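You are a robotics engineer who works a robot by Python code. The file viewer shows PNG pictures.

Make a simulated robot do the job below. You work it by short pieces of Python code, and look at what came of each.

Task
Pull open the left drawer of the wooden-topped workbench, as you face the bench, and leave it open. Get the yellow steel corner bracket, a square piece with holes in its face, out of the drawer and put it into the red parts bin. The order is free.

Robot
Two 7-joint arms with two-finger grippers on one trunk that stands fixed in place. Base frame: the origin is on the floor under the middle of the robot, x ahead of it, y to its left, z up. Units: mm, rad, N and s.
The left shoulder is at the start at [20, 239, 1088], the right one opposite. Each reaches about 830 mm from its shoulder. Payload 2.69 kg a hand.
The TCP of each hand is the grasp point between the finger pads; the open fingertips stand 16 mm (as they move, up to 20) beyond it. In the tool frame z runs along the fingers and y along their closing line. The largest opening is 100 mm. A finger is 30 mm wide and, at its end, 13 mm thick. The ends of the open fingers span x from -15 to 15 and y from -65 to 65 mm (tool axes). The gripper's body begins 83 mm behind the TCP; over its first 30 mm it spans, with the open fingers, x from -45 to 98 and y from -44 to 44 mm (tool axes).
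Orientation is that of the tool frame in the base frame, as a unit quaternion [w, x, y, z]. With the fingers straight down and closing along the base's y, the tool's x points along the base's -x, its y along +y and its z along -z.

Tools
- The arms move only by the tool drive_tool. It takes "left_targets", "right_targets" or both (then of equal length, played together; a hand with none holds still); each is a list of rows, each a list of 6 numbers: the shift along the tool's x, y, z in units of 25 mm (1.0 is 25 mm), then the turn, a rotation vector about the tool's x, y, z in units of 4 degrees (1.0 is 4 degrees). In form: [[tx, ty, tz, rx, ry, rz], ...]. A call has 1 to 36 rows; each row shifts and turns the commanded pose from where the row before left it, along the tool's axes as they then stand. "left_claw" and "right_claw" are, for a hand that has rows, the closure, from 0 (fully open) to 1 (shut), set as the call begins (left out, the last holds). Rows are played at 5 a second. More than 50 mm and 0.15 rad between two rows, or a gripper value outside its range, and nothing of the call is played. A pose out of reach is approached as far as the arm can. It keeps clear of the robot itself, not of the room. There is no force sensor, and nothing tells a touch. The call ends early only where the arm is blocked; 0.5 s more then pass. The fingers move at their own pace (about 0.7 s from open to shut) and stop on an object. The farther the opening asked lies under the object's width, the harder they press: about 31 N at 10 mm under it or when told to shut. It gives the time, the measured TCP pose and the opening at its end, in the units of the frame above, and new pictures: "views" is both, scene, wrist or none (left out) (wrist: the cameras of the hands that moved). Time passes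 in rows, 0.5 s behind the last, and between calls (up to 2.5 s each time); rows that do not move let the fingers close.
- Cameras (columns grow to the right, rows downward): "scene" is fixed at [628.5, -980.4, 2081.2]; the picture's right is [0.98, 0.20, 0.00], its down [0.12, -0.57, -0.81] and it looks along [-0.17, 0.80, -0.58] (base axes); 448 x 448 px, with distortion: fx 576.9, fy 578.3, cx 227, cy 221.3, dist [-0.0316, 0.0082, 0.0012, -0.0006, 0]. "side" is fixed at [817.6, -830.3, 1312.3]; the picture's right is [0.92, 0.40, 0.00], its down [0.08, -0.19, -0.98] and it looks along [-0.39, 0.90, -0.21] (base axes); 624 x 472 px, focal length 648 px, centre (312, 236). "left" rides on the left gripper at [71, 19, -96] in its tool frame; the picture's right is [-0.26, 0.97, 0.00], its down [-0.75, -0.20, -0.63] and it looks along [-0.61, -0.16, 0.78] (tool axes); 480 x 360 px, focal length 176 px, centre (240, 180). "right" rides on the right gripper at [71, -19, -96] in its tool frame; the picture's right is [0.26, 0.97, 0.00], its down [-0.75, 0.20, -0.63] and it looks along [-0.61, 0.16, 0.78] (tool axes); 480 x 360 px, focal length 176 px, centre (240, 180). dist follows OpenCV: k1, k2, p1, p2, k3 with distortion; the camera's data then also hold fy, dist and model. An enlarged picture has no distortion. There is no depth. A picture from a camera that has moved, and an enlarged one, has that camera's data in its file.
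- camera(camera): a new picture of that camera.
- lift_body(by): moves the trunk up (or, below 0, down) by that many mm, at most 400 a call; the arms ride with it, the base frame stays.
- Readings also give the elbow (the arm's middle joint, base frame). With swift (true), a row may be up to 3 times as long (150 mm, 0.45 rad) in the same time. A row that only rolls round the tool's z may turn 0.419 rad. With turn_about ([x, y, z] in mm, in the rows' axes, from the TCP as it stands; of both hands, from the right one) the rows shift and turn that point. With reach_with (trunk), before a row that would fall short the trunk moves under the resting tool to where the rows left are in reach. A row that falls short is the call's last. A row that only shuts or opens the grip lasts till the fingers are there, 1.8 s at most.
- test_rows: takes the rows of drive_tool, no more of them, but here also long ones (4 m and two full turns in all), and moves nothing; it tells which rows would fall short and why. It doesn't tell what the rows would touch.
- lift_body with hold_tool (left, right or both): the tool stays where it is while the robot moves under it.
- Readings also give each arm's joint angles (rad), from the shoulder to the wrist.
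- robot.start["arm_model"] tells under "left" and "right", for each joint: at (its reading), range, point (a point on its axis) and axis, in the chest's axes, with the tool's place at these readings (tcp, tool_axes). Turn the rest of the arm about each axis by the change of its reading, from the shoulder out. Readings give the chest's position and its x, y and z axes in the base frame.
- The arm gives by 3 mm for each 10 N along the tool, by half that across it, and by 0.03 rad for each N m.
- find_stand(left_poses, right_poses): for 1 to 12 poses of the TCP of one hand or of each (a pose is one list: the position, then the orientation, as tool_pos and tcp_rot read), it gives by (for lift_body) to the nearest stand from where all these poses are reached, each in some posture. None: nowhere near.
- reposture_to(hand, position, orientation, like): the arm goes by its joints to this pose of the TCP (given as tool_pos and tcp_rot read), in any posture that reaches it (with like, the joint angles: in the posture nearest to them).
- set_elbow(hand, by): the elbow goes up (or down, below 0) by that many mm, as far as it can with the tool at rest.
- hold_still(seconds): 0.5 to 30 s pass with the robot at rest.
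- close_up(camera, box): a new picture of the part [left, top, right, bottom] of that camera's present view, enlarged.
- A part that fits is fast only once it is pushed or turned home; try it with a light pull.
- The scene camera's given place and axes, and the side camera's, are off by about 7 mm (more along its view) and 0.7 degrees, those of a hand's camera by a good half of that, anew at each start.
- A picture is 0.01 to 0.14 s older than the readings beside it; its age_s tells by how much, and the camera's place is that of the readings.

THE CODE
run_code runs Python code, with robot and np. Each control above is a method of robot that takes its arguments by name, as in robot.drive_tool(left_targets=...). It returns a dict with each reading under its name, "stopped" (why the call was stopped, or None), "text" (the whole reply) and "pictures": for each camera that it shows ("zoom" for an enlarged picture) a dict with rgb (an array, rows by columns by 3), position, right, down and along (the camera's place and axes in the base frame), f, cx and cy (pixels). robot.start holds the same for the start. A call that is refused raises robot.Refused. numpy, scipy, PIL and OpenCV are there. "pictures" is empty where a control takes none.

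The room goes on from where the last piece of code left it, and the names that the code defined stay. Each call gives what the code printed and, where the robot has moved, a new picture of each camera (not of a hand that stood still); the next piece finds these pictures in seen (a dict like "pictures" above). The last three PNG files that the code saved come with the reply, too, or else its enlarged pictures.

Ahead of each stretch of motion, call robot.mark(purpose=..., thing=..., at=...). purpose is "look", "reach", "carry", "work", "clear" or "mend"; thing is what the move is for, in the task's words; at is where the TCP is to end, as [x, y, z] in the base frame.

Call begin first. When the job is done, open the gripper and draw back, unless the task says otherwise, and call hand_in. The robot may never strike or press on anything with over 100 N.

Request:
begin()

```text
The code runs in /workdir/runs/start0.
time_s: 0.0
left_tool_pos: [420.5, 437.3, 1293.1]
left_tcp_rot: [-0.001, 0.0, 1.0, -0.001]
left_width: 100.3
left_joint angles: [2.775, 0.194, -0.442, 0.796, 0.0, -1.922, -0.48]
left_elbow: [158.3, 314.3, 1369.8]
right_tool_pos: [364.1, 26.2, 1251.3]
right_tcp_rot: [0.0, 0.0, 1.0, 0.0]
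right_width: 99.9
right_joint angles: [2.396, 0.033, 1.642, 1.101, 2.299, 1.976, -1.888]
right_elbow: [239.0, -218.3, 1325.9]
trunk travel left (down, up): [-314.0, 376.0]
chest position: [19.4, -0.5, 1087.1]
chest axes: [[0.9999, 0.0003, -0.0172], [-0.0003, 1.0, -0.0001], [0.0172, 0.0001, 0.9999]]
at 0 s; pictures: scene, right, left, side
```

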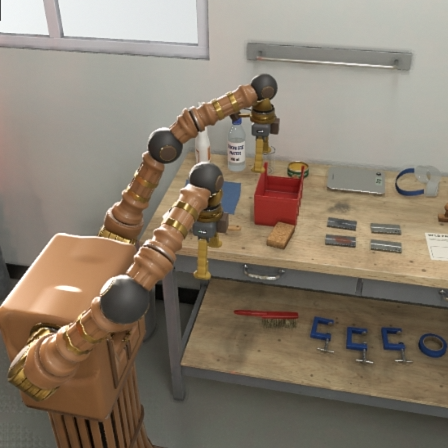

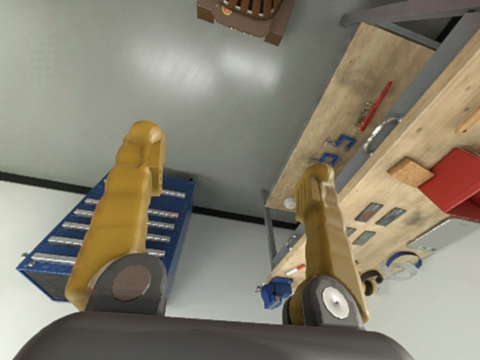

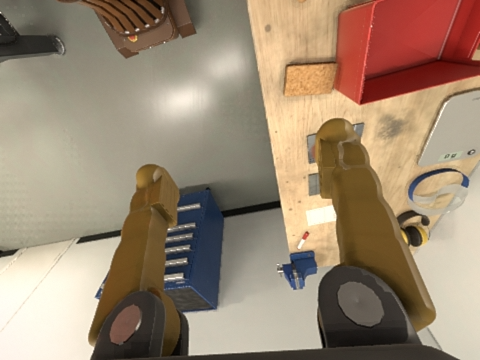

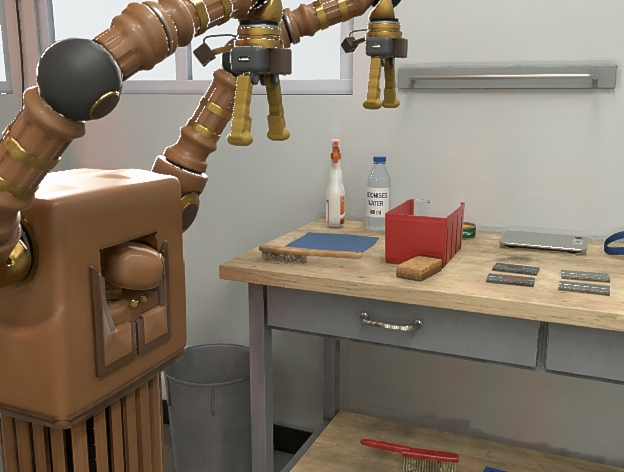

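```python
s=robot.start
print(s.keys())
for k,v in s['pictures'].items():
    print(k,{a:b for a,b in v.items() if a!='rgb'})
print(s['arm_model'])
z1=robot.close_up(camera='side',box=[330,280,460,378])
z2=robot.close_up(camera='scene',box=[215,235,315,335])
z3=robot.close_up(camera='right',box=[330,80,450,170])
for z in (z1,z2,z3):
    print(z['text'])
    print({a:b for a,b in z['pictures']['zoom'].items() if a!='rgb'}, z['pictures']['zoom']['rgb'].shape)
```

```text
dict_keys(['stopped', 'text', 'time_s', 'left_tool_pos', 'left_tcp_rot', 'left_width', 'left_joint angles', 'left_elbow', 'right_tool_pos', 'right_tcp_rot', 'right_width', 'right_joint angles', 'right_elbow', 'trunk travel left (down, up)', 'chest position', 'chest axes', 'pictures', 'arm_model'])
scene {'position': array([ 628.5, -980.4, 2081.2]), 'right': array([0.9791, 0.2033, 0.    ]), 'down': array([ 0.118 , -0.5682, -0.8144]), 'along': array([-0.1656,  0.7974, -0.5803]), 'f': 576.9, 'cx': 227.0, 'cy': 221.3, 'fy': 578.3, 'dist': array([-0.0316,  0.0082,  0.0012, -0.0006,  0.    ]), 'model': 'radial', 'age_s': 0.049}
right {'position': array([ 295. ,    7.1, 1348.8]), 'right': array([-0.2568,  0.9665, -0.002 ]), 'down': array([0.7521, 0.201 , 0.6277]), 'along': array([ 0.6071,  0.1598, -0.7785]), 'f': 176.4, 'cx': 240.0, 'cy': 180.0, 'age_s': 0.038}
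left {'position': array([ 349.1,  457.4, 1388. ]), 'right': array([ 0.2596,  0.9657, -0.0024]), 'down': array([ 0.7502, -0.2001,  0.6302]), 'along': array([ 0.6082, -0.1654, -0.7764]), 'f': 176.4, 'cx': 240.0, 'cy': 180.0, 'age_s': 0.03}
side {'position': array([ 817.6, -830.3, 1312.3]), 'right': array([0.9178, 0.397 , 0.    ]), 'down': array([ 0.0836, -0.1934, -0.9776]), 'along': array([-0.3881,  0.8972, -0.2107]), 'f': 648.4, 'cx': 312.0, 'cy': 236.0, 'age_s': 0.023}
{'left': {'at': [2.77577, 0.19303, -0.44174, 0.79535, -0.00087, -1.92161, -0.47962], 'range': [[-1.15192, 2.96706], [-0.40143, 2.56563], [-2.56563, 2.56563], [0.03491, 2.51327], [-2.86234, 2.86234], [-2.00713, 2.00713], [-3.00197, 3.00197]], 'point': [[1.2, 169.7, 0.5], [1.2, 238.7, 0.5], [33.6, 257.3, 89.7], [133.6, 313.0, 286.4], [201.9, 349.7, 349.2], [368.1, 437.5, 424.1], [369.9, 437.4, 369.1]], 'axis': [[0.0, -1.0, -0.0001], [-0.9399, 0.0, 0.3415], [-0.3352, -0.1918, -0.9224], [-0.461, 0.8872, -0.0169], [-0.8214, -0.4339, -0.3703], [0.4613, -0.8871, 0.0161], [-0.0329, 0.0011, 0.9995]], 'slides': [False, False, False, False, False, False, False], 'tcp': [374.8, 437.2, 219.2], 'tool_axes': [[-0.9995, -0.0001, -0.0329], [-0.0001, 1.0, -0.0011], [0.0329, -0.0011, -0.9995]]}, 'right': {'at': [2.39669, 0.03246, 1.64166, 1.1013, 2.29825, 1.97554, -1.88757], 'range': [[-1.15192, 2.96706], [-0.40143, 2.56563], [-2.56563, 2.56563], [0.03491, 2.51327], [-2.86234, 2.86234], [-2.00713, 2.00713], [-3.00197, 3.00197]], 'point': [[1.2, -169.9, 0.4], [1.2, -238.9, 0.4], [65.5, -242.0, 72.6], [214.6, -219.9, 243.1], [258.6, -150.8, 300.1], [313.8, 26.1, 381.3], [315.7, 26.0, 326.3]], 'axis': [[0.0, -1.0, -0.0001], [0.7467, 0.0, -0.6652], [0.6648, -0.0325, 0.7463], [-0.7463, -0.0708, 0.6618], [0.2729, 0.8744, 0.4012],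 [-0.9497, 0.3115, -0.0329], [0.0339, -0.0023, -0.9994]], 'slides': [False, False, False, False, False, False, False], 'tcp': [320.8, 25.7, 176.4], 'tool_axes': [[-0.9994, 0.0, -0.0339], [0.0, 1.0, -0.0023], [0.0339, -0.0023, -0.9994]]}}
4.80 times; it has an f, cx and cy of its own
{'position': array([ 817.6, -830.3, 1312.3]), 'right': array([0.9178, 0.397 , 0.    ]), 'down': array([ 0.0836, -0.1934, -0.9776]), 'along': array([-0.3881,  0.8972, -0.2107]), 'f': 3112.3, 'cx': -86.4, 'cy': -210.4, 'age_s': 0.023} (472, 624, 3)
4.47 times; it has an f, cx and cy of its own
{'position': array([ 628.5, -980.4, 2081.2]), 'right': array([0.9791, 0.2033, 0.    ]), 'down': array([ 0.118 , -0.5682, -0.8144]), 'along': array([-0.1656,  0.7974, -0.5803]), 'f': 2579.0, 'cx': 53.6, 'cy': -60.4, 'age_s': 0.049} (448, 448, 3)
4.00 times; it has an f, cx and cy of its own
{'position': array([ 295. ,    7.1, 1348.8]), 'right': array([-0.2568,  0.9665, -0.002 ]), 'down': array([0.7521, 0.201 , 0.6277]), 'along': array([ 0.6071,  0.1598, -0.7785]), 'f': 705.6, 'cx': -360.0, 'cy': 400.0, 'age_s': 0.038} (360, 480, 3)
at 0 s; pictures: 002_zoom.png, 003_zoom.png, 004_zoom.png
```

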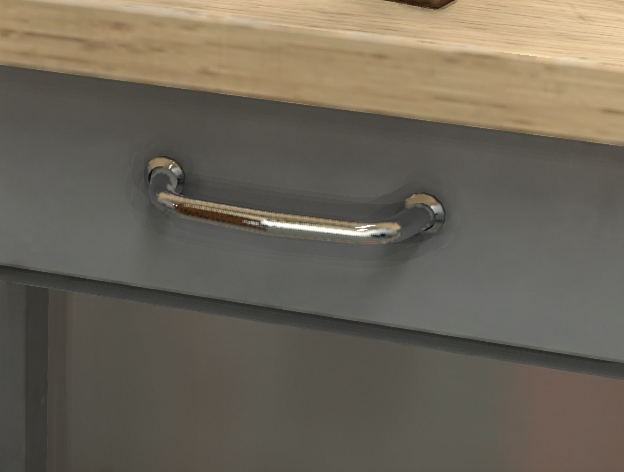

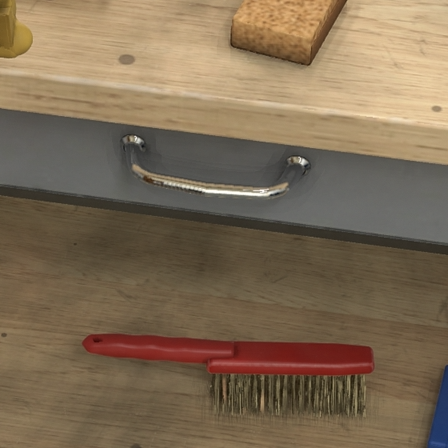

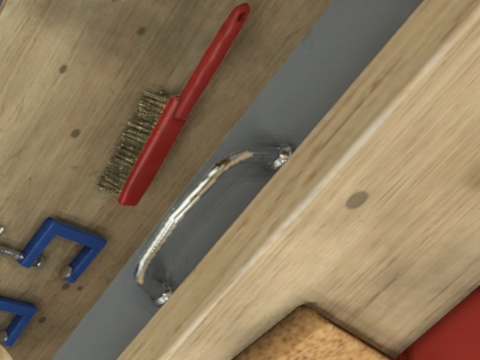

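```python
import cv2
from scipy.spatial.transform import Rotation as Rot
np.set_printoptions(precision=1,suppress=True,linewidth=160)
def ray(p,u,v):
    x=(u-p['cx'])/p['f']; y=(v-p['cy'])/p.get('fy',p['f'])
    if 'dist' in p and p['dist'] is not None:
        K=np.array([[p['f'],0,p['cx']],[0,p.get('fy',p['f']),p['cy']],[0,0,1]])
        x,y=cv2.undistortPoints(np.array([[[u,v]]],float),K,np.array(p['dist'],float))[0,0]
    d=x*np.array(p['right'])+y*np.array(p['down'])+np.array(p['along'])
    return np.array(p['position'],float),d/np.linalg.norm(d)
def tri(*obs):
    A=np.zeros((3,3));b=np.zeros(3);rs=[ray(*o) for o in obs]
    for o,d in rs:
        M=np.eye(3)-np.outer(d,d);A+=M;b+=M@o
    X=np.linalg.solve(A,b)
    return X,np.array([np.linalg.norm(np.cross(X-o,d)) for o,d in rs])
def onz(p,u,v,z):
    o,d=ray(p,u,v);return o+d*(z-o[2])/d[2]
def ony(p,u,v,y):
    o,d=ray(p,u,v);return o+d*(y-o[1])/d[1]
def proj(p,X):
    r=np.array(X,float)-p['position'];z=r@p['along']
    return np.array([p['cx']+p['f']*(r@p['right'])/z,p['cy']+p.get('fy',p['f'])*(r@p['down'])/z])
Z=lambda z:z['pictures']['zoom']
a,b,c=Z(z1),Z(z2),Z(z3)
print('L base',tri((a,165,174),(b,133,144),(c,283,155)))
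print('R base',tri((a,424,213),(b,298,165),(c,164,294)))
print('L base',tri((a,165,174),(b,133,144)))
print('R base',tri((a,424,213),(b,298,165)))
print('bar L',tri((a,165,202),(b,140,174),(c,243,156)))
print('bar R',tri((a,392,232),(b,282,188),(c,141,279)))
print('bar mid',tri((a,275,224),(b,210,189),(c,180,212)))
z4=robot.close_up(camera='side',box=[360,170,500,290])
z5=robot.close_up(camera='scene',box=[230,150,330,250])
z6=robot.close_up(camera='left',box=[260,0,480,165])
```

```text
L base (array([365.3, 527. , 809.8]), array([ 6.2, 15.3, 10.5]))
R base (array([492.5, 531.9, 805.4]), array([ 7.7, 14.7,  9.1]))
L base (array([380.8, 485. , 832.7]), array([4.4, 4.4]))
R base (array([503.9, 489.1, 830. ]), array([5.3, 5.3]))
bar L (array([374.7, 501.6, 804.6]), array([ 7.1, 16.9, 11.1]))
bar R (array([484.7, 502.6, 805.1]), array([ 7.4, 13.9,  8.6]))
bar mid (array([428.9, 495.8, 801.5]), array([ 8.3, 16.2, 12.3]))
at 0 s; pictures: 005_zoom.png, 006_zoom.png, 007_zoom.png
```

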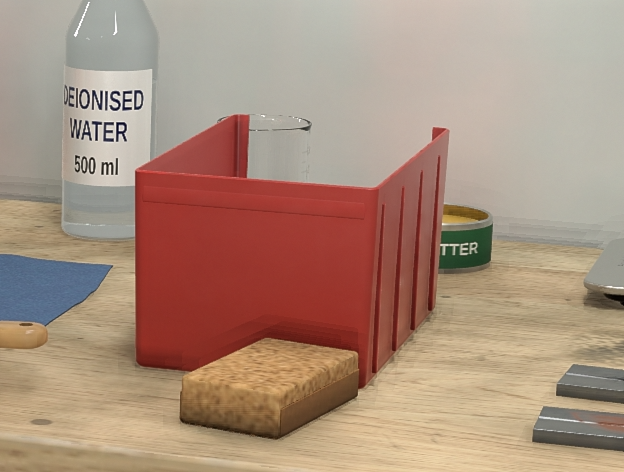

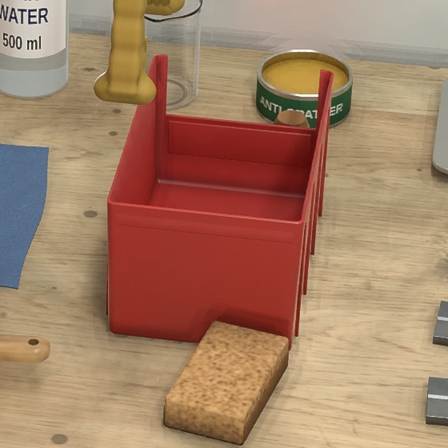

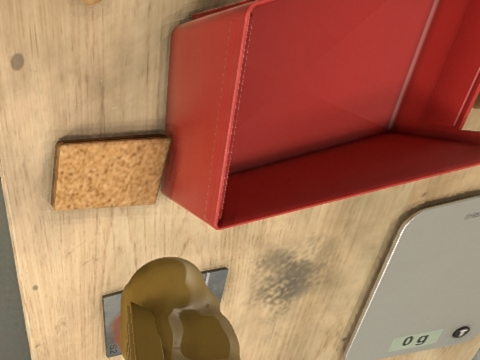

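```python
z7=robot.close_up(camera='side',box=[215,20,415,170])
z8=robot.close_up(camera='scene',box=[170,130,330,290])
z9=robot.close_up(camera='right',box=[360,110,480,250])
```

```text
at 0 s; pictures: 008_zoom.png, 009_zoom.png, 010_zoom.png
```

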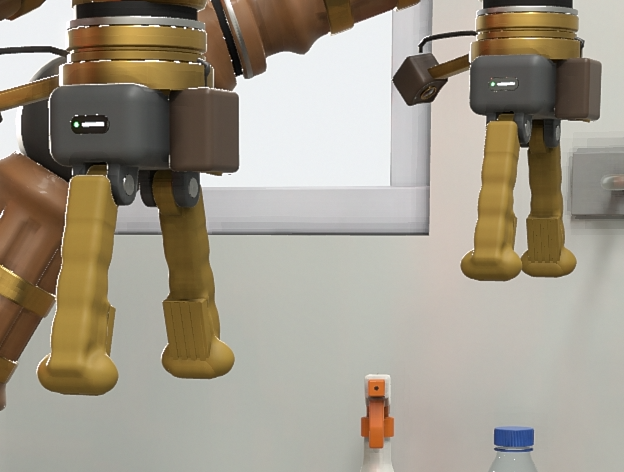

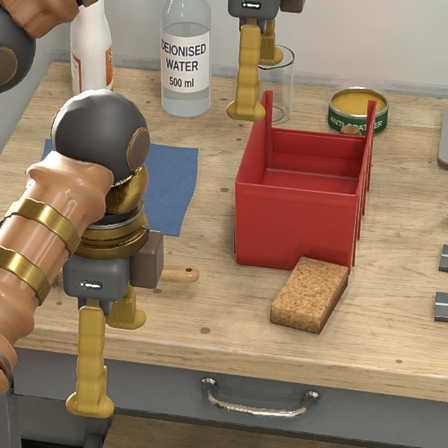

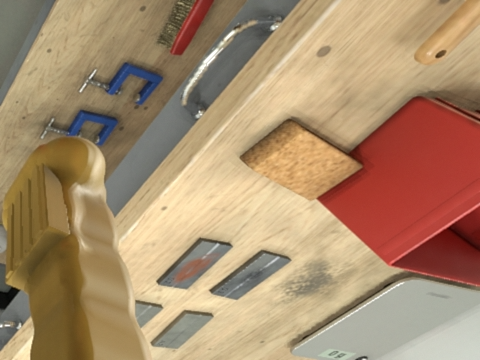

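```python
from scipy.optimize import least_squares
P={1:Z(z1),2:Z(z2),3:Z(z3),4:Z(z4),5:Z(z5),6:Z(z6),7:Z(z7),8:Z(z8),9:Z(z9)}
camof={1:'side',2:'scene',3:'right',4:'side',5:'scene',6:'left',7:'side',8:'scene',9:'right'}
obs={
'hL':[(1,165,174),(2,133,144),(3,283,155)],
'hR':[(1,424,213),(2,298,165),(3,164,294)],
'knot':[(4,41,422),(5,59,438),(2,126,59),(3,356,199),(6,17,62),(9,324,51)],
'binFR':[(4,376,189),(5,304,222),(6,219,228),(9,390,264)],
'binFL':[(4,136,171),(5,108,204)],
'binBR':[(4,443,128),(5,328,72)],
'binBL':[(4,241,115),(5,161,56)],
'corkFL':[(4,182,374),(5,164,402),(6,58,143),(9,291,120)],
'corkFR':[(4,280,391),(5,243,420),(6,54,209),(9,241,157)],
'corkBR':[(4,358,350),(5,289,337),(6,157,203),(9,313,200)],
'corkBL':[(4,266,338),(5,215,321),(6,169,138),(9,362,166)],
'brushhole':[(4,27,329),(5,33,341),(9,441,54)],
'rf1':[(7,77,376),(8,90,405)],
'rf2':[(7,198,360),(8,126,318)],
'lf1':[(7,491,266),(8,245,110)],
'lf2':[(7,548,264),(8,267,57)],
}
known={'rf1':np.array([364.1,26.2-57,1251.3-7]),'rf2':np.array([364.1,26.2+57,1251.3-7]),'lf1':np.array([420.5,437.3-57,1293.1-7]),'lf2':np.array([420.5,437.3+57,1293.1-7])}
cams=['side','scene','right','left']
def corr(p,x):
    q=dict(p);R=Rot.from_rotvec(x[3:]).as_matrix()
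    q['position']=np.array(p['position'])+x[:3]
    for k in('right','down','along'):q[k]=R@np.array(p[k])
    return q
names=list(obs)
X0=np.array([tri(*[(P[i],u,v) for i,u,v in obs[n]])[0] for n in names])
def res(x):
    C={c:x[6*i:6*i+6] for i,c in enumerate(cams)};X=x[24:].reshape(-1,3);r=[]
    for n,Xi in zip(names,X):
        for i,u,v in obs[n]:
            r+=list((proj(corr(P[i],C[camof[i]]),Xi)-[u,v])/2.0)
        if n in known:r+=list((Xi-known[n])/np.array([1.5,2,3]))
    for c in cams:
        k=1 if c in('side','scene') else .6
        r+=list(C[c][:3]/(5*k))+list(C[c][3:]/(0.008*k))
    return np.array(r)
sol=least_squares(res,np.r_[np.zeros(24),X0.ravel()],x_scale='jac',loss='soft_l1')
CC={c:sol.x[6*i:6*i+6] for i,c in enumerate(cams)}
for c in cams:print(c,CC[c][:3],np.degrees(CC[c][3:]))
LM=dict(zip(names,sol.x[24:].reshape(-1,3)))
for n in names:print(n,LM[n],[ (proj(corr(P[i],CC[camof[i]]),LM[n])-[u,v]) for i,u,v in obs[n]])
Pc={i:corr(P[i],CC[camof[i]]) for i in P}
a,b,c=Pc[1],Pc[2],Pc[3]
print('bar L',tri((a,165,202),(b,140,174),(c,243,156)))
print('bar R',tri((a,392,232),(b,282,188),(c,141,279)))
print('bar mid',tri((a,275,224),(b,210,189),(c,180,212)))
```

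```text
side [ 1.1  1.2 -3.3] [-0.3 -0.1  0.1]
scene [-1.3  0.8  0. ] [0.2 0.5 0.2]
right [-1.1  0.2  1.6] [ 0.  -0.   0.1]
left [ 3.  -0.  -0.1] [-0.  -0.2 -0. ]
hL [355.2 545.9 795.9] [array([0.5, 0.2]), array([-1. , -1.8]), array([-1. , -0.4])]
hR [484.8 544.8 795.3] [array([ 0.7, -0.4]), array([-0.5, -0. ]), array([-0.3, -1.2])]
knot [355.2 517.2 899.2] [array([ 0.1, -1.6]), array([0. , 1.1]), array([0.2, 0.4]), array([ 0.1, -0.2]), array([ 1.1, -0.4]), array([-0.8, -0.3])]
binFR [ 514.2  659.  1022.5] [array([ 1.1, -0.3]), array([-0.8, -0.6]), array([-0.5, -1.1]), array([-0.6, -0. ])]
binFL [ 366.9  653.4 1023.3] [array([-0.5,  0.1]), array([ 0.6, -0.2])]
binBR [ 510.   886.3 1023.5] [array([-0.3,  0.1]), array([ 0.4, -0.1])]
binBL [ 371.1  885.9 1023.6] [array([-0.,  0.]), array([ 0., -0.])]
corkFL [429.9 542.1 926.9] [array([-2.4,  3.1]), array([ 0.5, -0.4]), array([-0.3,  3. ]), array([10.9,  9.4])]
corkFR [490.3 531.5 926.8] [array([-1.5,  1.9]), array([ 0.6, -0.1]), array([-0.5,  1.6]), array([10.1, 12.4])]
corkBR [510.8 642.  927.4] [array([0.3, 0. ]), array([-0.4, -0.3]), array([-0.2, -0.9]), array([-0.7,  0.7])]
corkBL [452.4 651.3 927.1] [array([-0. , -0.5]), array([-0.3,  0.6]), array([0.8, 0.2]), array([-0.5, -0.1])]
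brushhole [322.  586.4 935. ] [array([ 0.9, -0.9]), array([0.4, 0.9]), array([ 0.3, -2.3])]
rf1 [ 362.9  -32.2 1244.3] [array([0.9, 0.1]), array([ 0.1, -0.3])]
rf2 [ 365.    83.7 1244.6] [array([-0.4,  0.1]), array([-0.6, -0.1])]
lf1 [ 419.6  380.3 1286.1] [array([ 0.1, -0.3]), array([1.6, 0.6])]
lf2 [ 421.3  494.6 1285.4] [array([-0.4, -0.2]), array([-0.7, -0. ])]
bar L (array([365.2, 519. , 791.1]), array([1.1, 2.9, 2. ]))
bar R (array([477.3, 514.9, 795.5]), array([0.8, 0.6, 0.8]))
bar mid (array([420.6, 510.4, 789.9]), array([2.2, 1.9, 3.2]))
at 0 s; pictures: none, as the robot has not moved
```

```python
z10=robot.close_up(camera='side',box=[210,230,410,380])
z11=robot.close_up(camera='side',box=[420,260,620,410])
z12=robot.close_up(camera='scene',box=[130,190,380,440])
def Zc(z,c): return corr(Z(z),CC[c])
```

```text
at 0 s; pictures: 011_zoom.png, 012_zoom.png, 013_zoom.png
```

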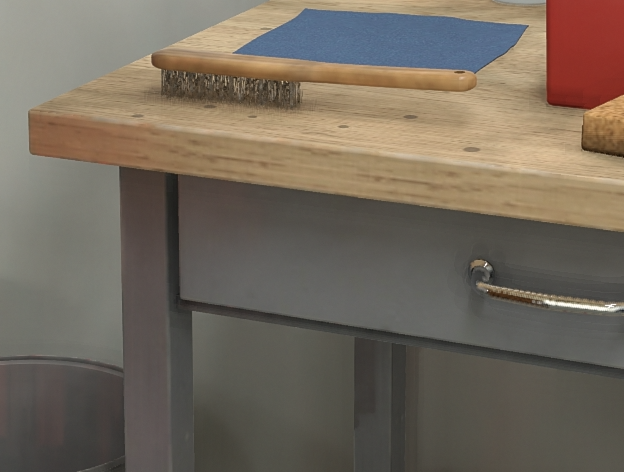

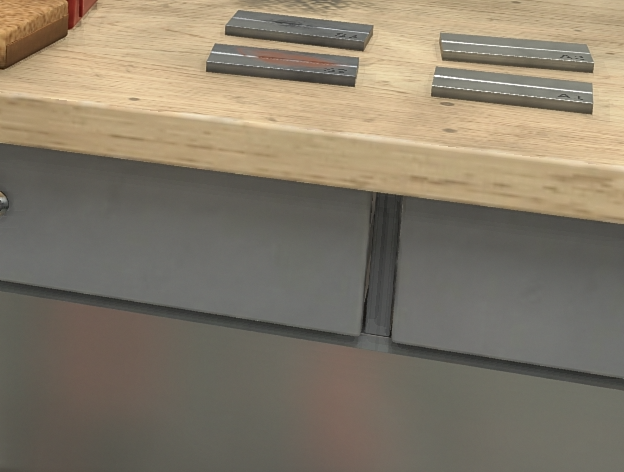

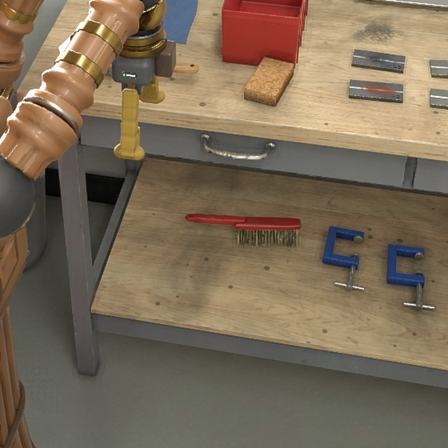

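```python
p10,p11,p12=Zc(z10,'side'),Zc(z11,'side'),Zc(z12,'scene')
print('drawer BL',ony(p10,181,298,547),'BR',ony(p11,362,333,547), 'TR vis',ony(p11,372,192,547))
print('top corner',onz(p10,29,111,900),'edge pts',onz(p10,600,182,900),onz(p11,600,166,900))
print('top under',ony(p10,29,153,485),ony(p11,600,219,485))
print('scene edge',onz(Pc[2],30,76,900),onz(Pc[2],420,123,900))
sl=corr(s['pictures']['left'],CC['left'])
print('left edge',onz(sl,248,10,900),onz(sl,277,180,900))
print('bar', [ony(Pc[1],u,v,yy) for u,v,yy in[(275,224,510),(180,206,513),(380,233,513)]])
print('bar', [onz(Pc[2],u,v,795) for u,v in[(145,176),(210,189),(275,191)]])
print('bar', [onz(Pc[3],u,v,795) for u,v in[(230,160),(180,212),(143,265)]])
print('px per mm', Pc[1]['f']/((LM['hL']-Pc[1]['position'])@Pc[1]['along']))
```

```text
drawer BL [ 99.3 547.  736.3] BR [742.3 547.  737.4] TR vis [741.5 547.  839.2]
top corner [  5.5 477.1 900. ] edge pts [464.8 470.4 900. ] [875.  472.2 900. ]
top under [ -0.8 485.  863.2] [878.6 485.  862. ]
scene edge [289.3 482.6 900. ] [576.6 484.6 900. ]
left edge [317.3 482.4 900. ] [770.9 480.6 900. ]
bar [array([421.9, 510. , 792.2]), array([373.8, 513. , 793.2]), array([471.7, 513. , 794.1])]
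bar [array([372.1, 509.2, 795. ]), array([423.3, 504.1, 795. ]), array([472. , 511.5, 795. ])]
bar [array([369.5, 510.5, 795. ]), array([416.4, 503.7, 795. ]), array([466. , 507.9, 795. ])]
px per mm 2.044131551018345
at 0 s; pictures: none, as the robot has not moved
```

```python
def q2R(q): return Rot.from_quat([q[1],q[2],q[3],q[0]])
def R2q(R):
    x=R.as_quat();return [x[3],x[0],x[1],x[2]]
RD=q2R([0,0,1,0])
def Rh(tilt,yaw=0): # fingers along +y, tilted down
    return Rot.from_euler('z',yaw,degrees=True)*Rot.from_euler('x',90-tilt,degrees=True)*RD
def rows_from(p0,R0,poses):
    rows=[];p,R=np.array(p0,float),R0
    for q,S in poses:
        rows.append(list(R.inv().apply(np.array(q)-p)/25)+list(np.degrees((R.inv()*S).as_rotvec())/4))
        p,R=np.array(q,float),S
    return [[float(x) for x in r] for r in rows]
def ease(n):
    t=np.arange(1,n+1)/n
    return 0.35*t+0.65*(t*t*(3-2*t))
def slerp(R0,R1,t): return R0*Rot.from_rotvec((R0.inv()*R1).as_rotvec()*t)
def bez(pts,t):
    pts=[np.array(p,float) for p in pts]
    while len(pts)>1: pts=[a*(1-t)+b*t for a,b in zip(pts[:-1],pts[1:])]
    return pts[0]
def curve(pts,R0,R1,n,r0=0,r1=1):
    ts=np.linspace(0,1,400);C=np.array([bez(pts,t) for t in ts]);L=np.r_[0,np.cumsum(np.linalg.norm(np.diff(C,axis=0),axis=1))]
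    out=[]
    for e in ease(n):
        t=np.interp(e*L[-1],L,ts) if L[-1]>0 else e
        out.append((bez(pts,t),slerp(R0,R1,np.clip((e-r0)/(r1-r0),0,1))))
    return out
def chk(rows):
    r=np.array(rows);return len(rows),np.linalg.norm(r[:,:3],axis=1).max()*25,np.radians(np.linalg.norm(r[:,3:],axis=1).max()*4)
cp=np.array(s['left_tool_pos']);cR=q2R(s['left_tcp_rot'])
H=np.array([420,507,794.])
for tilt,yaw in[(20,0),(15,0),(20,-10)]:
    Rg=Rh(tilt,yaw);d=Rg.apply([0,0,1])
    pre=H-100*d
    path=curve([cp,[420,380,1100],[420,380,880],pre],cR,Rg,16,0,0.85)+curve([pre,H],Rg,Rg,4)+curve([H,H-[0,360,0]],Rg,Rg,12)
    rows=rows_from(cp,cR,path);print(chk(rows))
    t=robot.test_rows(left_targets=rows);print(tilt,yaw,t['text'])
```

```text
(32, np.float64(39.47916666666676), np.float64(0.11876694890092444))
20 0 every row is in reach
(32, np.float64(39.59895645082003), np.float64(0.12723641570246275))
15 0 every row is in reach
(32, np.float64(39.47916666666674), np.float64(0.11983231406336377))
20 -10 every row is in reach
at 0 s; pictures: scene, side
```

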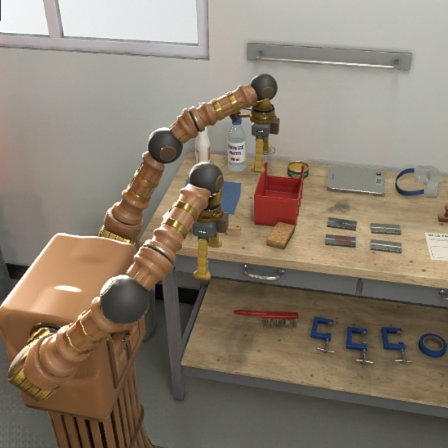

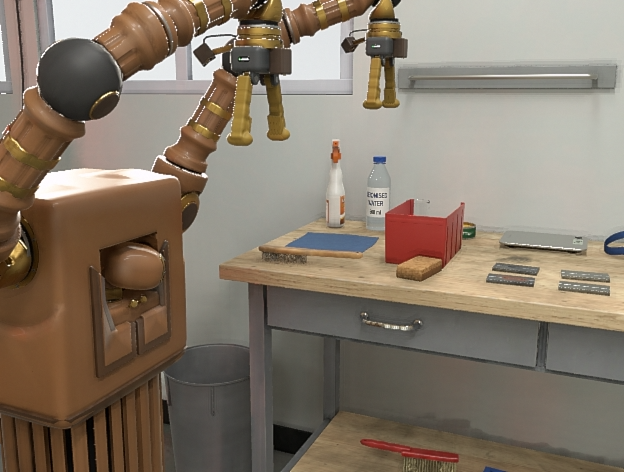

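```python
AM=s['arm_model']['left']
def fk(q,chest=None):
    chest=chest or s
    T=np.eye(4);pts=[]
    for i in range(7):
        ax=np.array(AM['axis'][i]);ax/=np.linalg.norm(ax);pt=np.array(AM['point'][i])
        pts.append(T[:3,:3]@pt+T[:3,3])
        R=Rot.from_rotvec(ax*(q[i]-AM['at'][i])).as_matrix();M=np.eye(4);M[:3,:3]=R;M[:3,3]=pt-R@pt;T=T@M
    CA=np.array(chest['chest axes']).T;c0=np.array(chest['chest position'])
    p=CA@(T[:3,:3]@np.array(AM['tcp'])+T[:3,3])+c0
    R=CA@T[:3,:3]@np.array(AM['tool_axes']).T
    return p,Rot.from_matrix(R),[CA@x+c0 for x in pts]
print(fk(s['left_joint angles'])[0],fk(s['left_joint angles'])[2][3], fk(s['left_joint angles'])[2][5])
```

```text
[ 397.8  437.  1299.1] [ 158.   312.9 1371. ] [ 394.9  437.8 1504.1]
at 0 s; pictures: none, as the robot has not moved
```

```python
off=np.array(s['left_tool_pos'])-fk(s['left_joint angles'])[0]
def ik_step(q,p,R):
    q=np.array(q,float)
    for _ in range(30):
        p0,R0,_p=fk(q);e=np.r_[(p-off-p0)/300,(R*R0.inv()).as_rotvec()]
        if np.linalg.norm(e)<1e-4:break
        J=np.zeros((6,7))
        for i in range(7):
            dq=q.copy();dq[i]+=1e-5;p1,R1,_p=fk(dq);J[:,i]=np.r_[(p1-p0)/300,(R1*R0.inv()).as_rotvec()]/1e-5
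        q+=J.T@np.linalg.solve(J@J.T+1e-4*np.eye(6),e)
    return q
def sim(q,path,every=2):
    for i,(p,R) in enumerate(path):
        q=ik_step(q,p,R)
        if i%every==every-1:
            pts=fk(q)[2];print(p,'elbow',pts[3],'wrist',pts[5]+off,np.array2string(q,precision=2))
    return q
Rg=Rh(20,0);d=Rg.apply([0,0,1]);pre=H-100*d
path=curve([cp,[420,380,1100],[420,380,880],pre],cR,Rg,16,0,0.85)+curve([pre,H],Rg,Rg,4)+curve([H,H-[0,360,0]],Rg,Rg,12)
sim(s['left_joint angles'],path)
```

```text
[ 420.4  428.2 1260.5] elbow [ 140.1  282.4 1385.1] wrist [ 420.8  407.6 1464.4] [ 2.84  0.1  -0.46  1.07 -0.04 -1.72 -0.47]
[ 420.3  415.6 1206.5] elbow [ 126.5  236.2 1393.4] wrist [ 420.7  361.  1404.1] [ 2.89 -0.05 -0.46  1.41 -0.1  -1.42 -0.42]
[ 420.2  403.4 1137.7] elbow [ 134.7  178.6 1384.6] wrist [ 420.5  308.2 1319.3] [ 2.86 -0.23 -0.45  1.71 -0.15 -1.09 -0.3 ]
[ 420.1  394.5 1061.2] elbow [ 169.1  111.7 1345.9] wrist [ 420.3  259.7 1215.7] [ 2.71 -0.44 -0.45  1.94 -0.19 -0.78 -0.1 ]
[420.  390.7 984.3] elbow [ 212.6   47.1 1264.7] wrist [ 420.2  223.7 1103.2] [ 2.41 -0.68 -0.53  2.03 -0.22 -0.58  0.17]
[420.  392.9 914.5] elbow [ 237.3    9.9 1162.8] wrist [420.1 204.5 995.4] [ 2.   -0.85 -0.72  1.99 -0.26 -0.53  0.46]
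[420.  401.1 859.7] elbow [ 251.7   12.6 1109.1] wrist [420.1 208.4 929.9] [ 1.75 -0.84 -0.83  1.91 -0.29 -0.53  0.63]
[420.  413.  828.2] elbow [ 262.3   23.  1084.3] wrist [420.1 220.4 898.4] [ 1.64 -0.8  -0.88  1.86 -0.31 -0.51  0.7 ]
[420.  460.  811.1] elbow [ 283.8   51.7 1060.9] wrist [420.1 267.4 881.3] [ 1.53 -0.69 -0.96  1.82 -0.36 -0.41  0.74]
[420. 507. 794.] elbow [ 300.9   84.7 1036.1] wrist [420.1 314.4 864.2] [ 1.44 -0.57 -1.03  1.76 -0.39 -0.33  0.77]
[420.  468.7 794. ] elbow [ 287.6   60.1 1045.9] wrist [420.1 276.  864.2] [ 1.48 -0.66 -0.98  1.78 -0.36 -0.4   0.77]
[420.  404.3 794. ] elbow [ 262.6   24.9 1061.3] wrist [420.1 211.7 864.2] [ 1.54 -0.79 -0.89  1.78 -0.3  -0.54  0.76]
[420. 327. 794.] elbow [ 231.    -7.4 1074.6] wrist [420.1 134.4 864.2] [ 1.61 -0.93 -0.79  1.73 -0.22 -0.73  0.74]
[420.  249.7 794. ] elbow [ 202.7  -29.3 1080.3] wrist [420.1  57.  864.2] [ 1.65 -1.04 -0.71  1.62 -0.15 -0.94  0.73]
[420.  185.3 794. ] elbow [ 186.3  -39.8 1079.6] wrist [420.1  -7.3 864.2] [ 1.66 -1.1  -0.68  1.47 -0.11 -1.12  0.73]
[420. 147. 794.] elbow [ 181.2  -42.7 1076.8] wrist [420.1 -45.6 864.2] [ 1.65 -1.11 -0.67  1.36 -0.1  -1.24  0.74]
at 0 s; pictures: none, as the robot has not moved
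```

```python
def show(r):
    for k in('stopped','time_s','left_tool_pos','left_tcp_rot','left_width','left_joint angles','left_elbow','chest position'):print(k,r.get(k))
def go(path,claw=None,views='none',**kw):
    global cp,cR,last
    rows=rows_from(cp,cR,path);print(chk(rows))
    args=dict(left_targets=rows,views=views,**kw)
    if claw is not None:args['left_claw']=claw
    r=robot.drive_tool(**args);last=r
    cp,cR=np.array(path[-1][0],float),path[-1][1]
    show(r);print('err',np.array(r['left_tool_pos'])-cp,np.degrees((q2R(r['left_tcp_rot'])*cR.inv()).as_rotvec()))
    if r['stopped']:print(r['text'])
    return r
Rg=Rh(20,0);d=Rg.apply([0,0,1]);pre=H-85*d
path=curve([cp,[420,400,1100],[420,375,860],pre],cR,Rg,16,0,0.88)
robot.mark(purpose='reach',thing='left drawer handle',at=[float(x) for x in pre])
r=go(path,claw=0.55)
```

```text
(16, np.float64(39.57064967014275), np.float64(0.11471807564293825))
stopped None
time_s 5.3
left_tool_pos [420.8, 428.9, 822.2]
left_tcp_rot [0.003, -0.001, 0.818, 0.575]
left_width 44.2
left_joint angles [1.963, -0.148, -0.117, 1.81, -1.398, -1.082, 1.405]
left_elbow [321.3, 192.9, 1184.1]
chest position [18.5, 0.2, 1088.0]
err [ 0.8  1.8 -0.9] [ 0.2 -0.3 -0.1]
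at 5 s; pictures: scene, left, side
```

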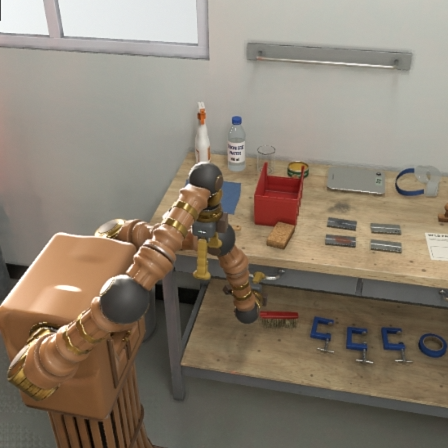

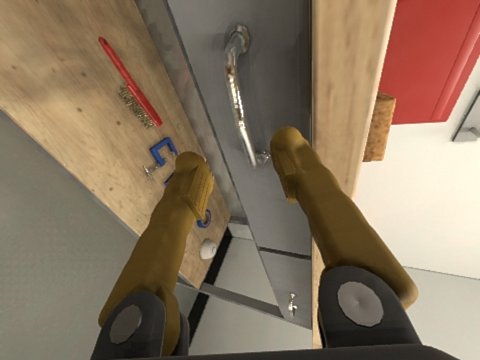

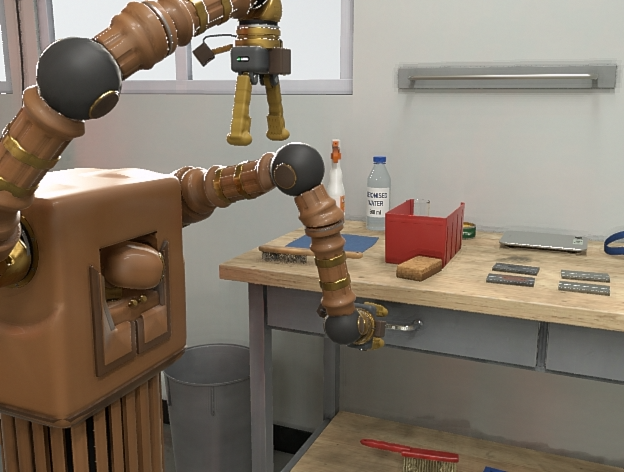

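```python
from PIL import Image, ImageDraw
za=robot.close_up(camera='left',box=[150,10,350,190])
pa=Z(za)
print({k:v for k,v in pa.items() if k!='rgb'})
for n,X in[('hL',LM['hL']),('hR',LM['hR']),('H',H)]:print(n,proj(pa,X))
zb=robot.close_up(camera='right',box=[330,80,450,170])
```

```text
{'position': array([349.6, 343.7, 871.3]), 'right': array([0.3, 0.3, 0.9]), 'down': array([ 0.7, -0.7,  0. ]), 'along': array([ 0.6,  0.7, -0.4]), 'f': 352.8, 'cx': 220.0, 'cy': 340.0, 'age_s': 0.053}
hL [217.6  67.4]
hR [263.4 291.6]
H [221.5 229.9]
at 5 s; pictures: 020_zoom.png, 021_zoom.png
```

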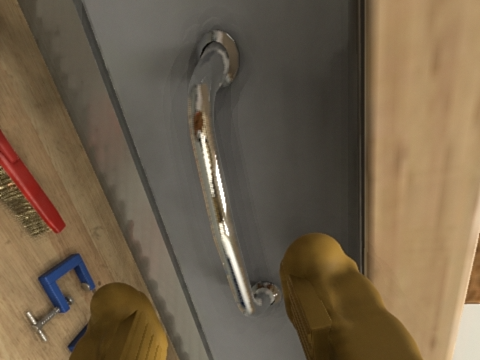

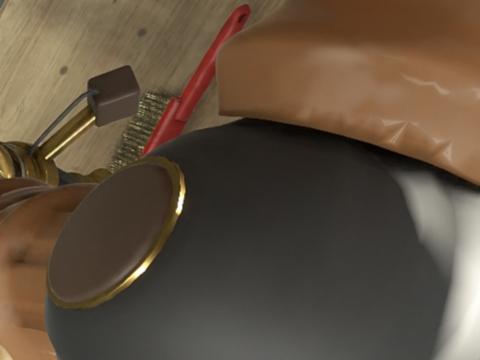

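```python
G=H+2*d
robot.mark(purpose='reach',thing='left drawer handle',at=[float(x) for x in G])
r=go(curve([cp,G],Rg,Rg,5))
r=go([(G,Rg)],claw=1.0)
```

```text
(5, np.float64(22.82879999999992), np.float64(2.2204495308146326e-16))
stopped None
time_s 6.8
left_tool_pos [420.4, 508.0, 794.4]
left_tcp_rot [0.003, -0.001, 0.818, 0.575]
left_width 44.2
left_joint angles [1.859, -0.021, -0.255, 1.726, -1.546, -0.974, 1.443]
left_elbow [337.3, 239.0, 1151.3]
chest position [19.2, -0.3, 1088.4]
err [ 0.4 -0.9  1.1] [ 0.2 -0.3 -0.1]
(1, np.float64(0.0), np.float64(0.0))
stopped None
time_s 7.5
left_tool_pos [419.7, 509.9, 795.2]
left_tcp_rot [0.002, -0.001, 0.818, 0.576]
left_width 0.0
left_joint angles [1.861, -0.019, -0.257, 1.726, -1.545, -0.974, 1.436]
left_elbow [336.8, 242.2, 1152.3]
chest position [19.1, -0.2, 1088.5]
err [-0.3  1.   1.9] [ 0.3 -0.3 -0. ]
at 8 s; pictures: scene, left, side
```

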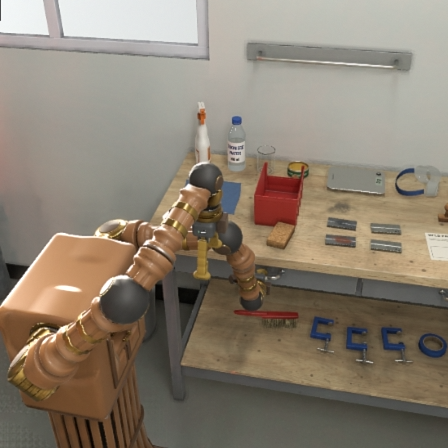

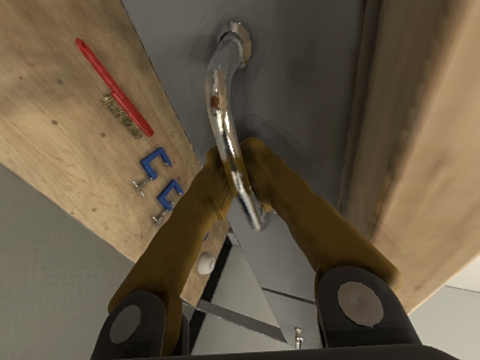

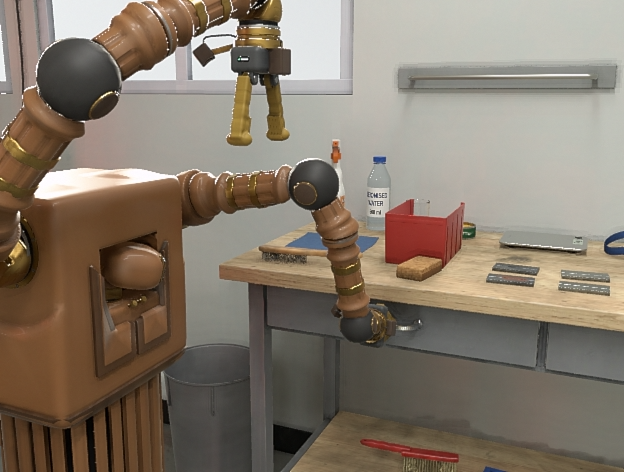

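```python
zc=robot.close_up(camera='left',box=[170,110,310,240])
print(zc['text']); print({k:v for k,v in zc.items() if k not in('pictures',)})
t=robot.camera(camera='left');print(t['text'])
```

```text
2.77 times; it has an f, cx and cy of its own
{'stopped': None, 'text': '2.77 times; it has an f, cx and cy of its own', '2.77 times; it has an f, cx and cy of its own': ''}
taken
at 8 s; pictures: 025_zoom.png
```

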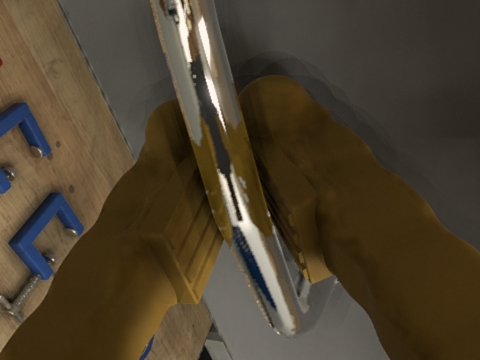

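```python
G1=G+[0,-200,0]
robot.mark(purpose='work',thing='left drawer',at=[float(x) for x in G1])
r=go(curve([cp,G1],Rg,Rg,14))
```

```text
(14, np.float64(18.83381924198256), np.float64(0.0))
stopped None
time_s 10.8
left_tool_pos [421.8, 308.4, 794.1]
left_tcp_rot [0.002, -0.001, 0.818, 0.576]
left_width 0.0
left_joint angles [1.881, -0.223, 0.162, 1.674, -1.278, -1.365, 1.417]
left_elbow [326.2, 165.4, 1155.0]
chest position [19.0, -0.3, 1088.1]
err [ 1.8 -0.5  0.8] [ 0.3 -0.3 -0. ]
at 11 s; pictures: scene, left, side
```

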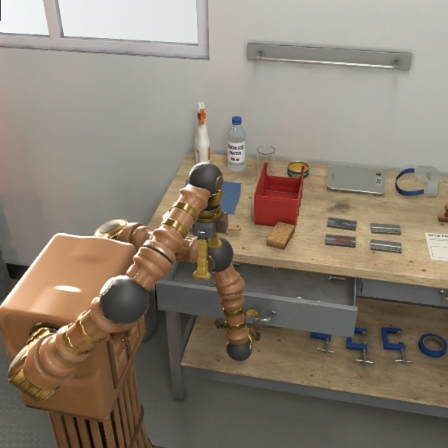

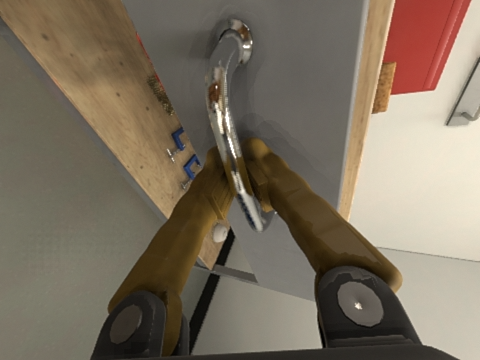

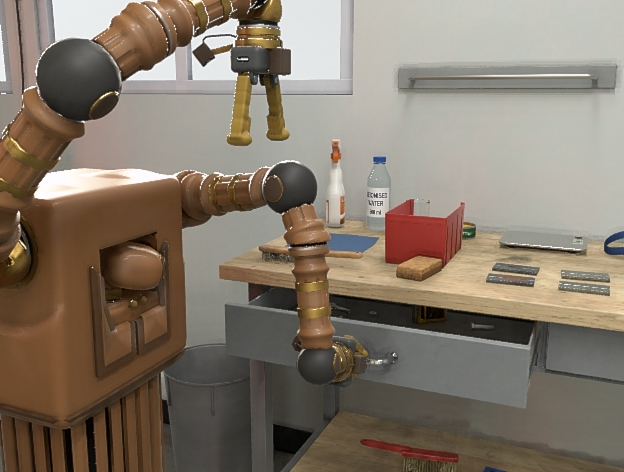

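```python
zd=robot.close_up(camera='side',box=[390,280,510,360])
ze=robot.close_up(camera='scene',box=[240,240,370,340])
zf=robot.close_up(camera='right',box=[240,20,440,260])
```

```text
at 11 s; pictures: 029_zoom.png, 030_zoom.png, 031_zoom.png
```

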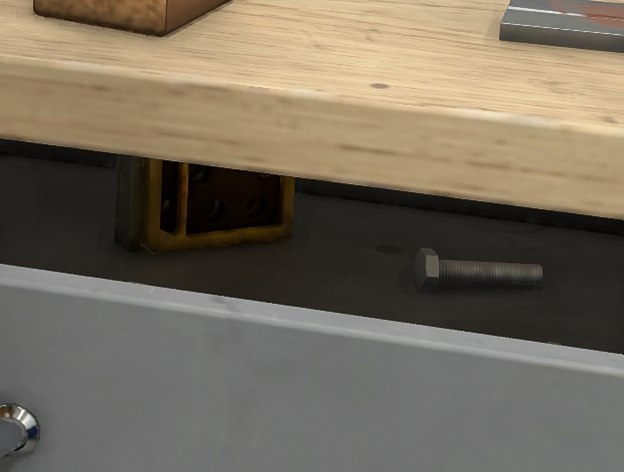

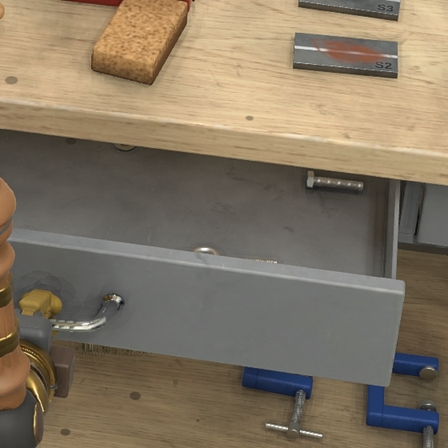

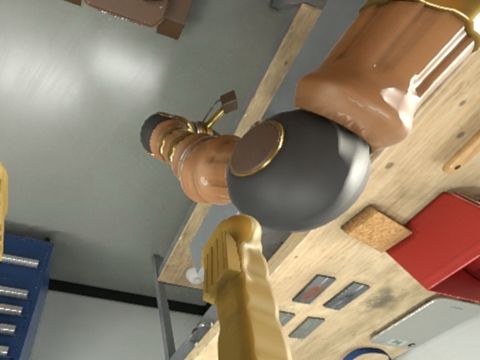

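```python
pd_,pe=Zc(zd,'side'),Zc(ze,'scene')
for zf_ in(742,748,755):
    print(zf_,'brk',onz(pd_,155,252,zf_),onz(pd_,292,238,zf_),onz(pd_,141,243,zf_),'grey',onz(pd_,117,245,zf_),onz(pd_,135,251,zf_),'back',onz(pd_,450,210,zf_),onz(pd_,50,157,zf_),'bolt',onz(pd_,480,285,zf_), 'sc bolt',onz(pe,335,190,zf_))
print('front top',tri((pe,404,284),(corr(seen['side'],CC['side']),532,347)))
im=pd_['rgb'].astype(float);im=(255*(im/255)**0.5).astype(np.uint8);Image.fromarray(im).resize((1248,944),Image.LANCZOS).save('a.png')
zg=robot.close_up(camera='side',box=[240,270,420,370])
im=Z(zg)['rgb'].astype(float);im=(255*(im/255)**0.5).astype(np.uint8);Image.fromarray(im).save('b.png')
```

```text
742 brk [451.3 696.  742. ] [507.9 741.9 742. ] [441.9 705.7 742. ] grey [431.9 698.3 742. ] [442.  693.6 742. ] back [571.9 814.  742. ] [364.8 815.2 742. ] bolt [602.8 712.7 742. ] sc bolt [677.4 601.8 742. ]
748 brk [455.2 679.9 748. ] [511.2 725.3 748. ] [445.8 689.5 748. ] grey [435.9 682.2 748. ] [446.  677.4 748. ] back [574.5 796.7 748. ] [369.6 797.8 748. ] bolt [605.1 696.4 748. ] sc bolt [677.2 594.7 748. ]
755 brk [459.7 661.1 755. ] [515.  705.9 755. ] [450.5 670.5 755. ] grey [440.7 663.3 755. ] [450.7 658.6 755. ] back [577.5 776.4 755. ] [375.2 777.5 755. ] bolt [607.8 677.4 755. ] sc bolt [676.9 586.4 755. ]
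front top (array([741.6, 358. , 851.3]), array([1.7, 1.7]))
at 11 s; pictures: a.png, b.png
```

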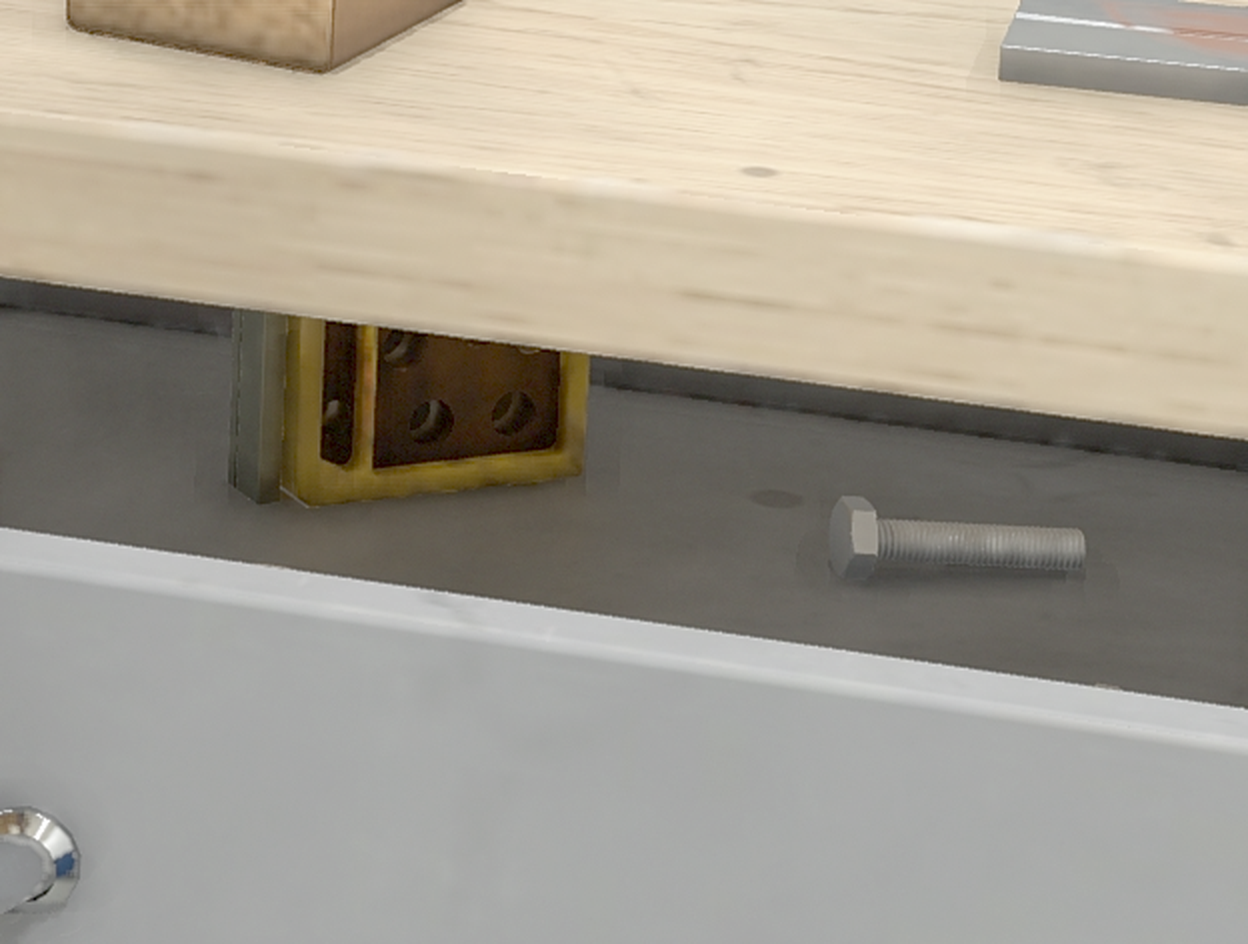

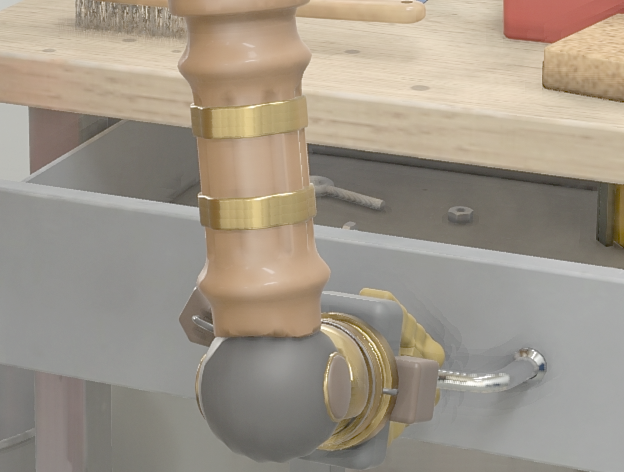

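```python
sd=corr(seen['side'],CC['side']);sc=corr(seen['scene'],CC['scene'])
for z in(820,850,880,910,940):
    print(z,onz(sd,68,426,z),onz(sd,185,352,z))
print('drawer front left',ony(sd,225,305,348),ony(sd,226,354,348))
zh=robot.close_up(camera='side',box=[0,280,256,472])
zi=robot.close_up(camera='scene',box=[20,230,238,448])
zj=robot.close_up(camera='right',box=[170,0,370,150])
```

```text
820 [ 127.8 -159.8  820. ] [126.  149.1 820. ]
850 [ 170.2 -200.8  850. ] [168.5  89.1 850. ]
880 [ 212.6 -241.9  880. ] [211.   29.1 880. ]
910 [ 255. -283.  910.] [253.5 -30.9 910. ]
940 [ 297.4 -324.   940. ] [296.  -90.9 940. ]
drawer front left [ 97.1 348.  850. ] [ 95.7 348.  734. ]
at 11 s; pictures: 033_zoom.png, 034_zoom.png, 035_zoom.png
```

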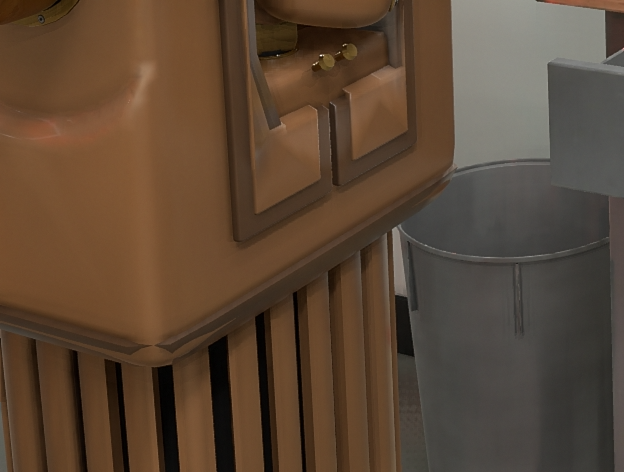

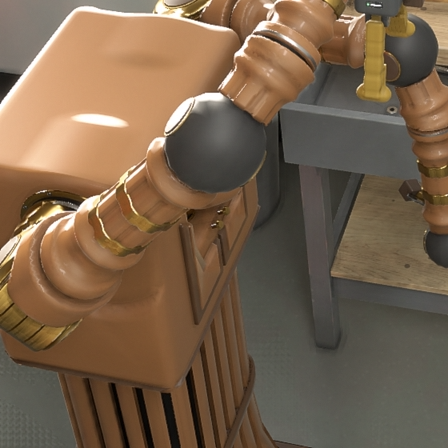

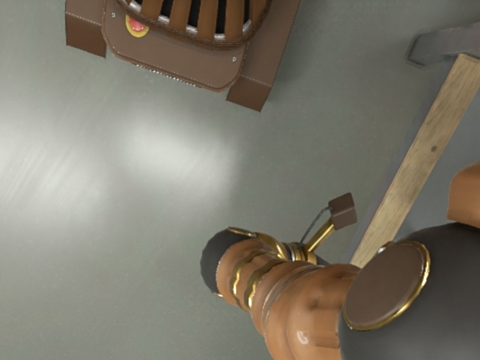

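```python
G2=G+[0,-300,0]
robot.mark(purpose='work',thing='left drawer',at=[float(x) for x in G2])
r=go(curve([cp,G2],Rg,Rg,10))
zd=robot.close_up(camera='side',box=[370,280,520,392])
ze=robot.close_up(camera='scene',box=[240,240,370,370])
```

```text
(10, np.float64(13.120000000000065), np.float64(0.0))
stopped None
time_s 13.3
left_tool_pos [420.9, 210.4, 794.9]
left_tcp_rot [0.002, -0.001, 0.818, 0.576]
left_width 0.0
left_joint angles [1.799, -0.278, 0.389, 1.494, -1.243, -1.628, 1.408]
left_elbow [325.1, 137.7, 1135.0]
chest position [19.2, -0.2, 1088.2]
err [0.9 1.5 1.6] [ 0.3 -0.3 -0. ]
at 13 s; pictures: scene, left, side, 037_zoom.png, 038_zoom.png
```

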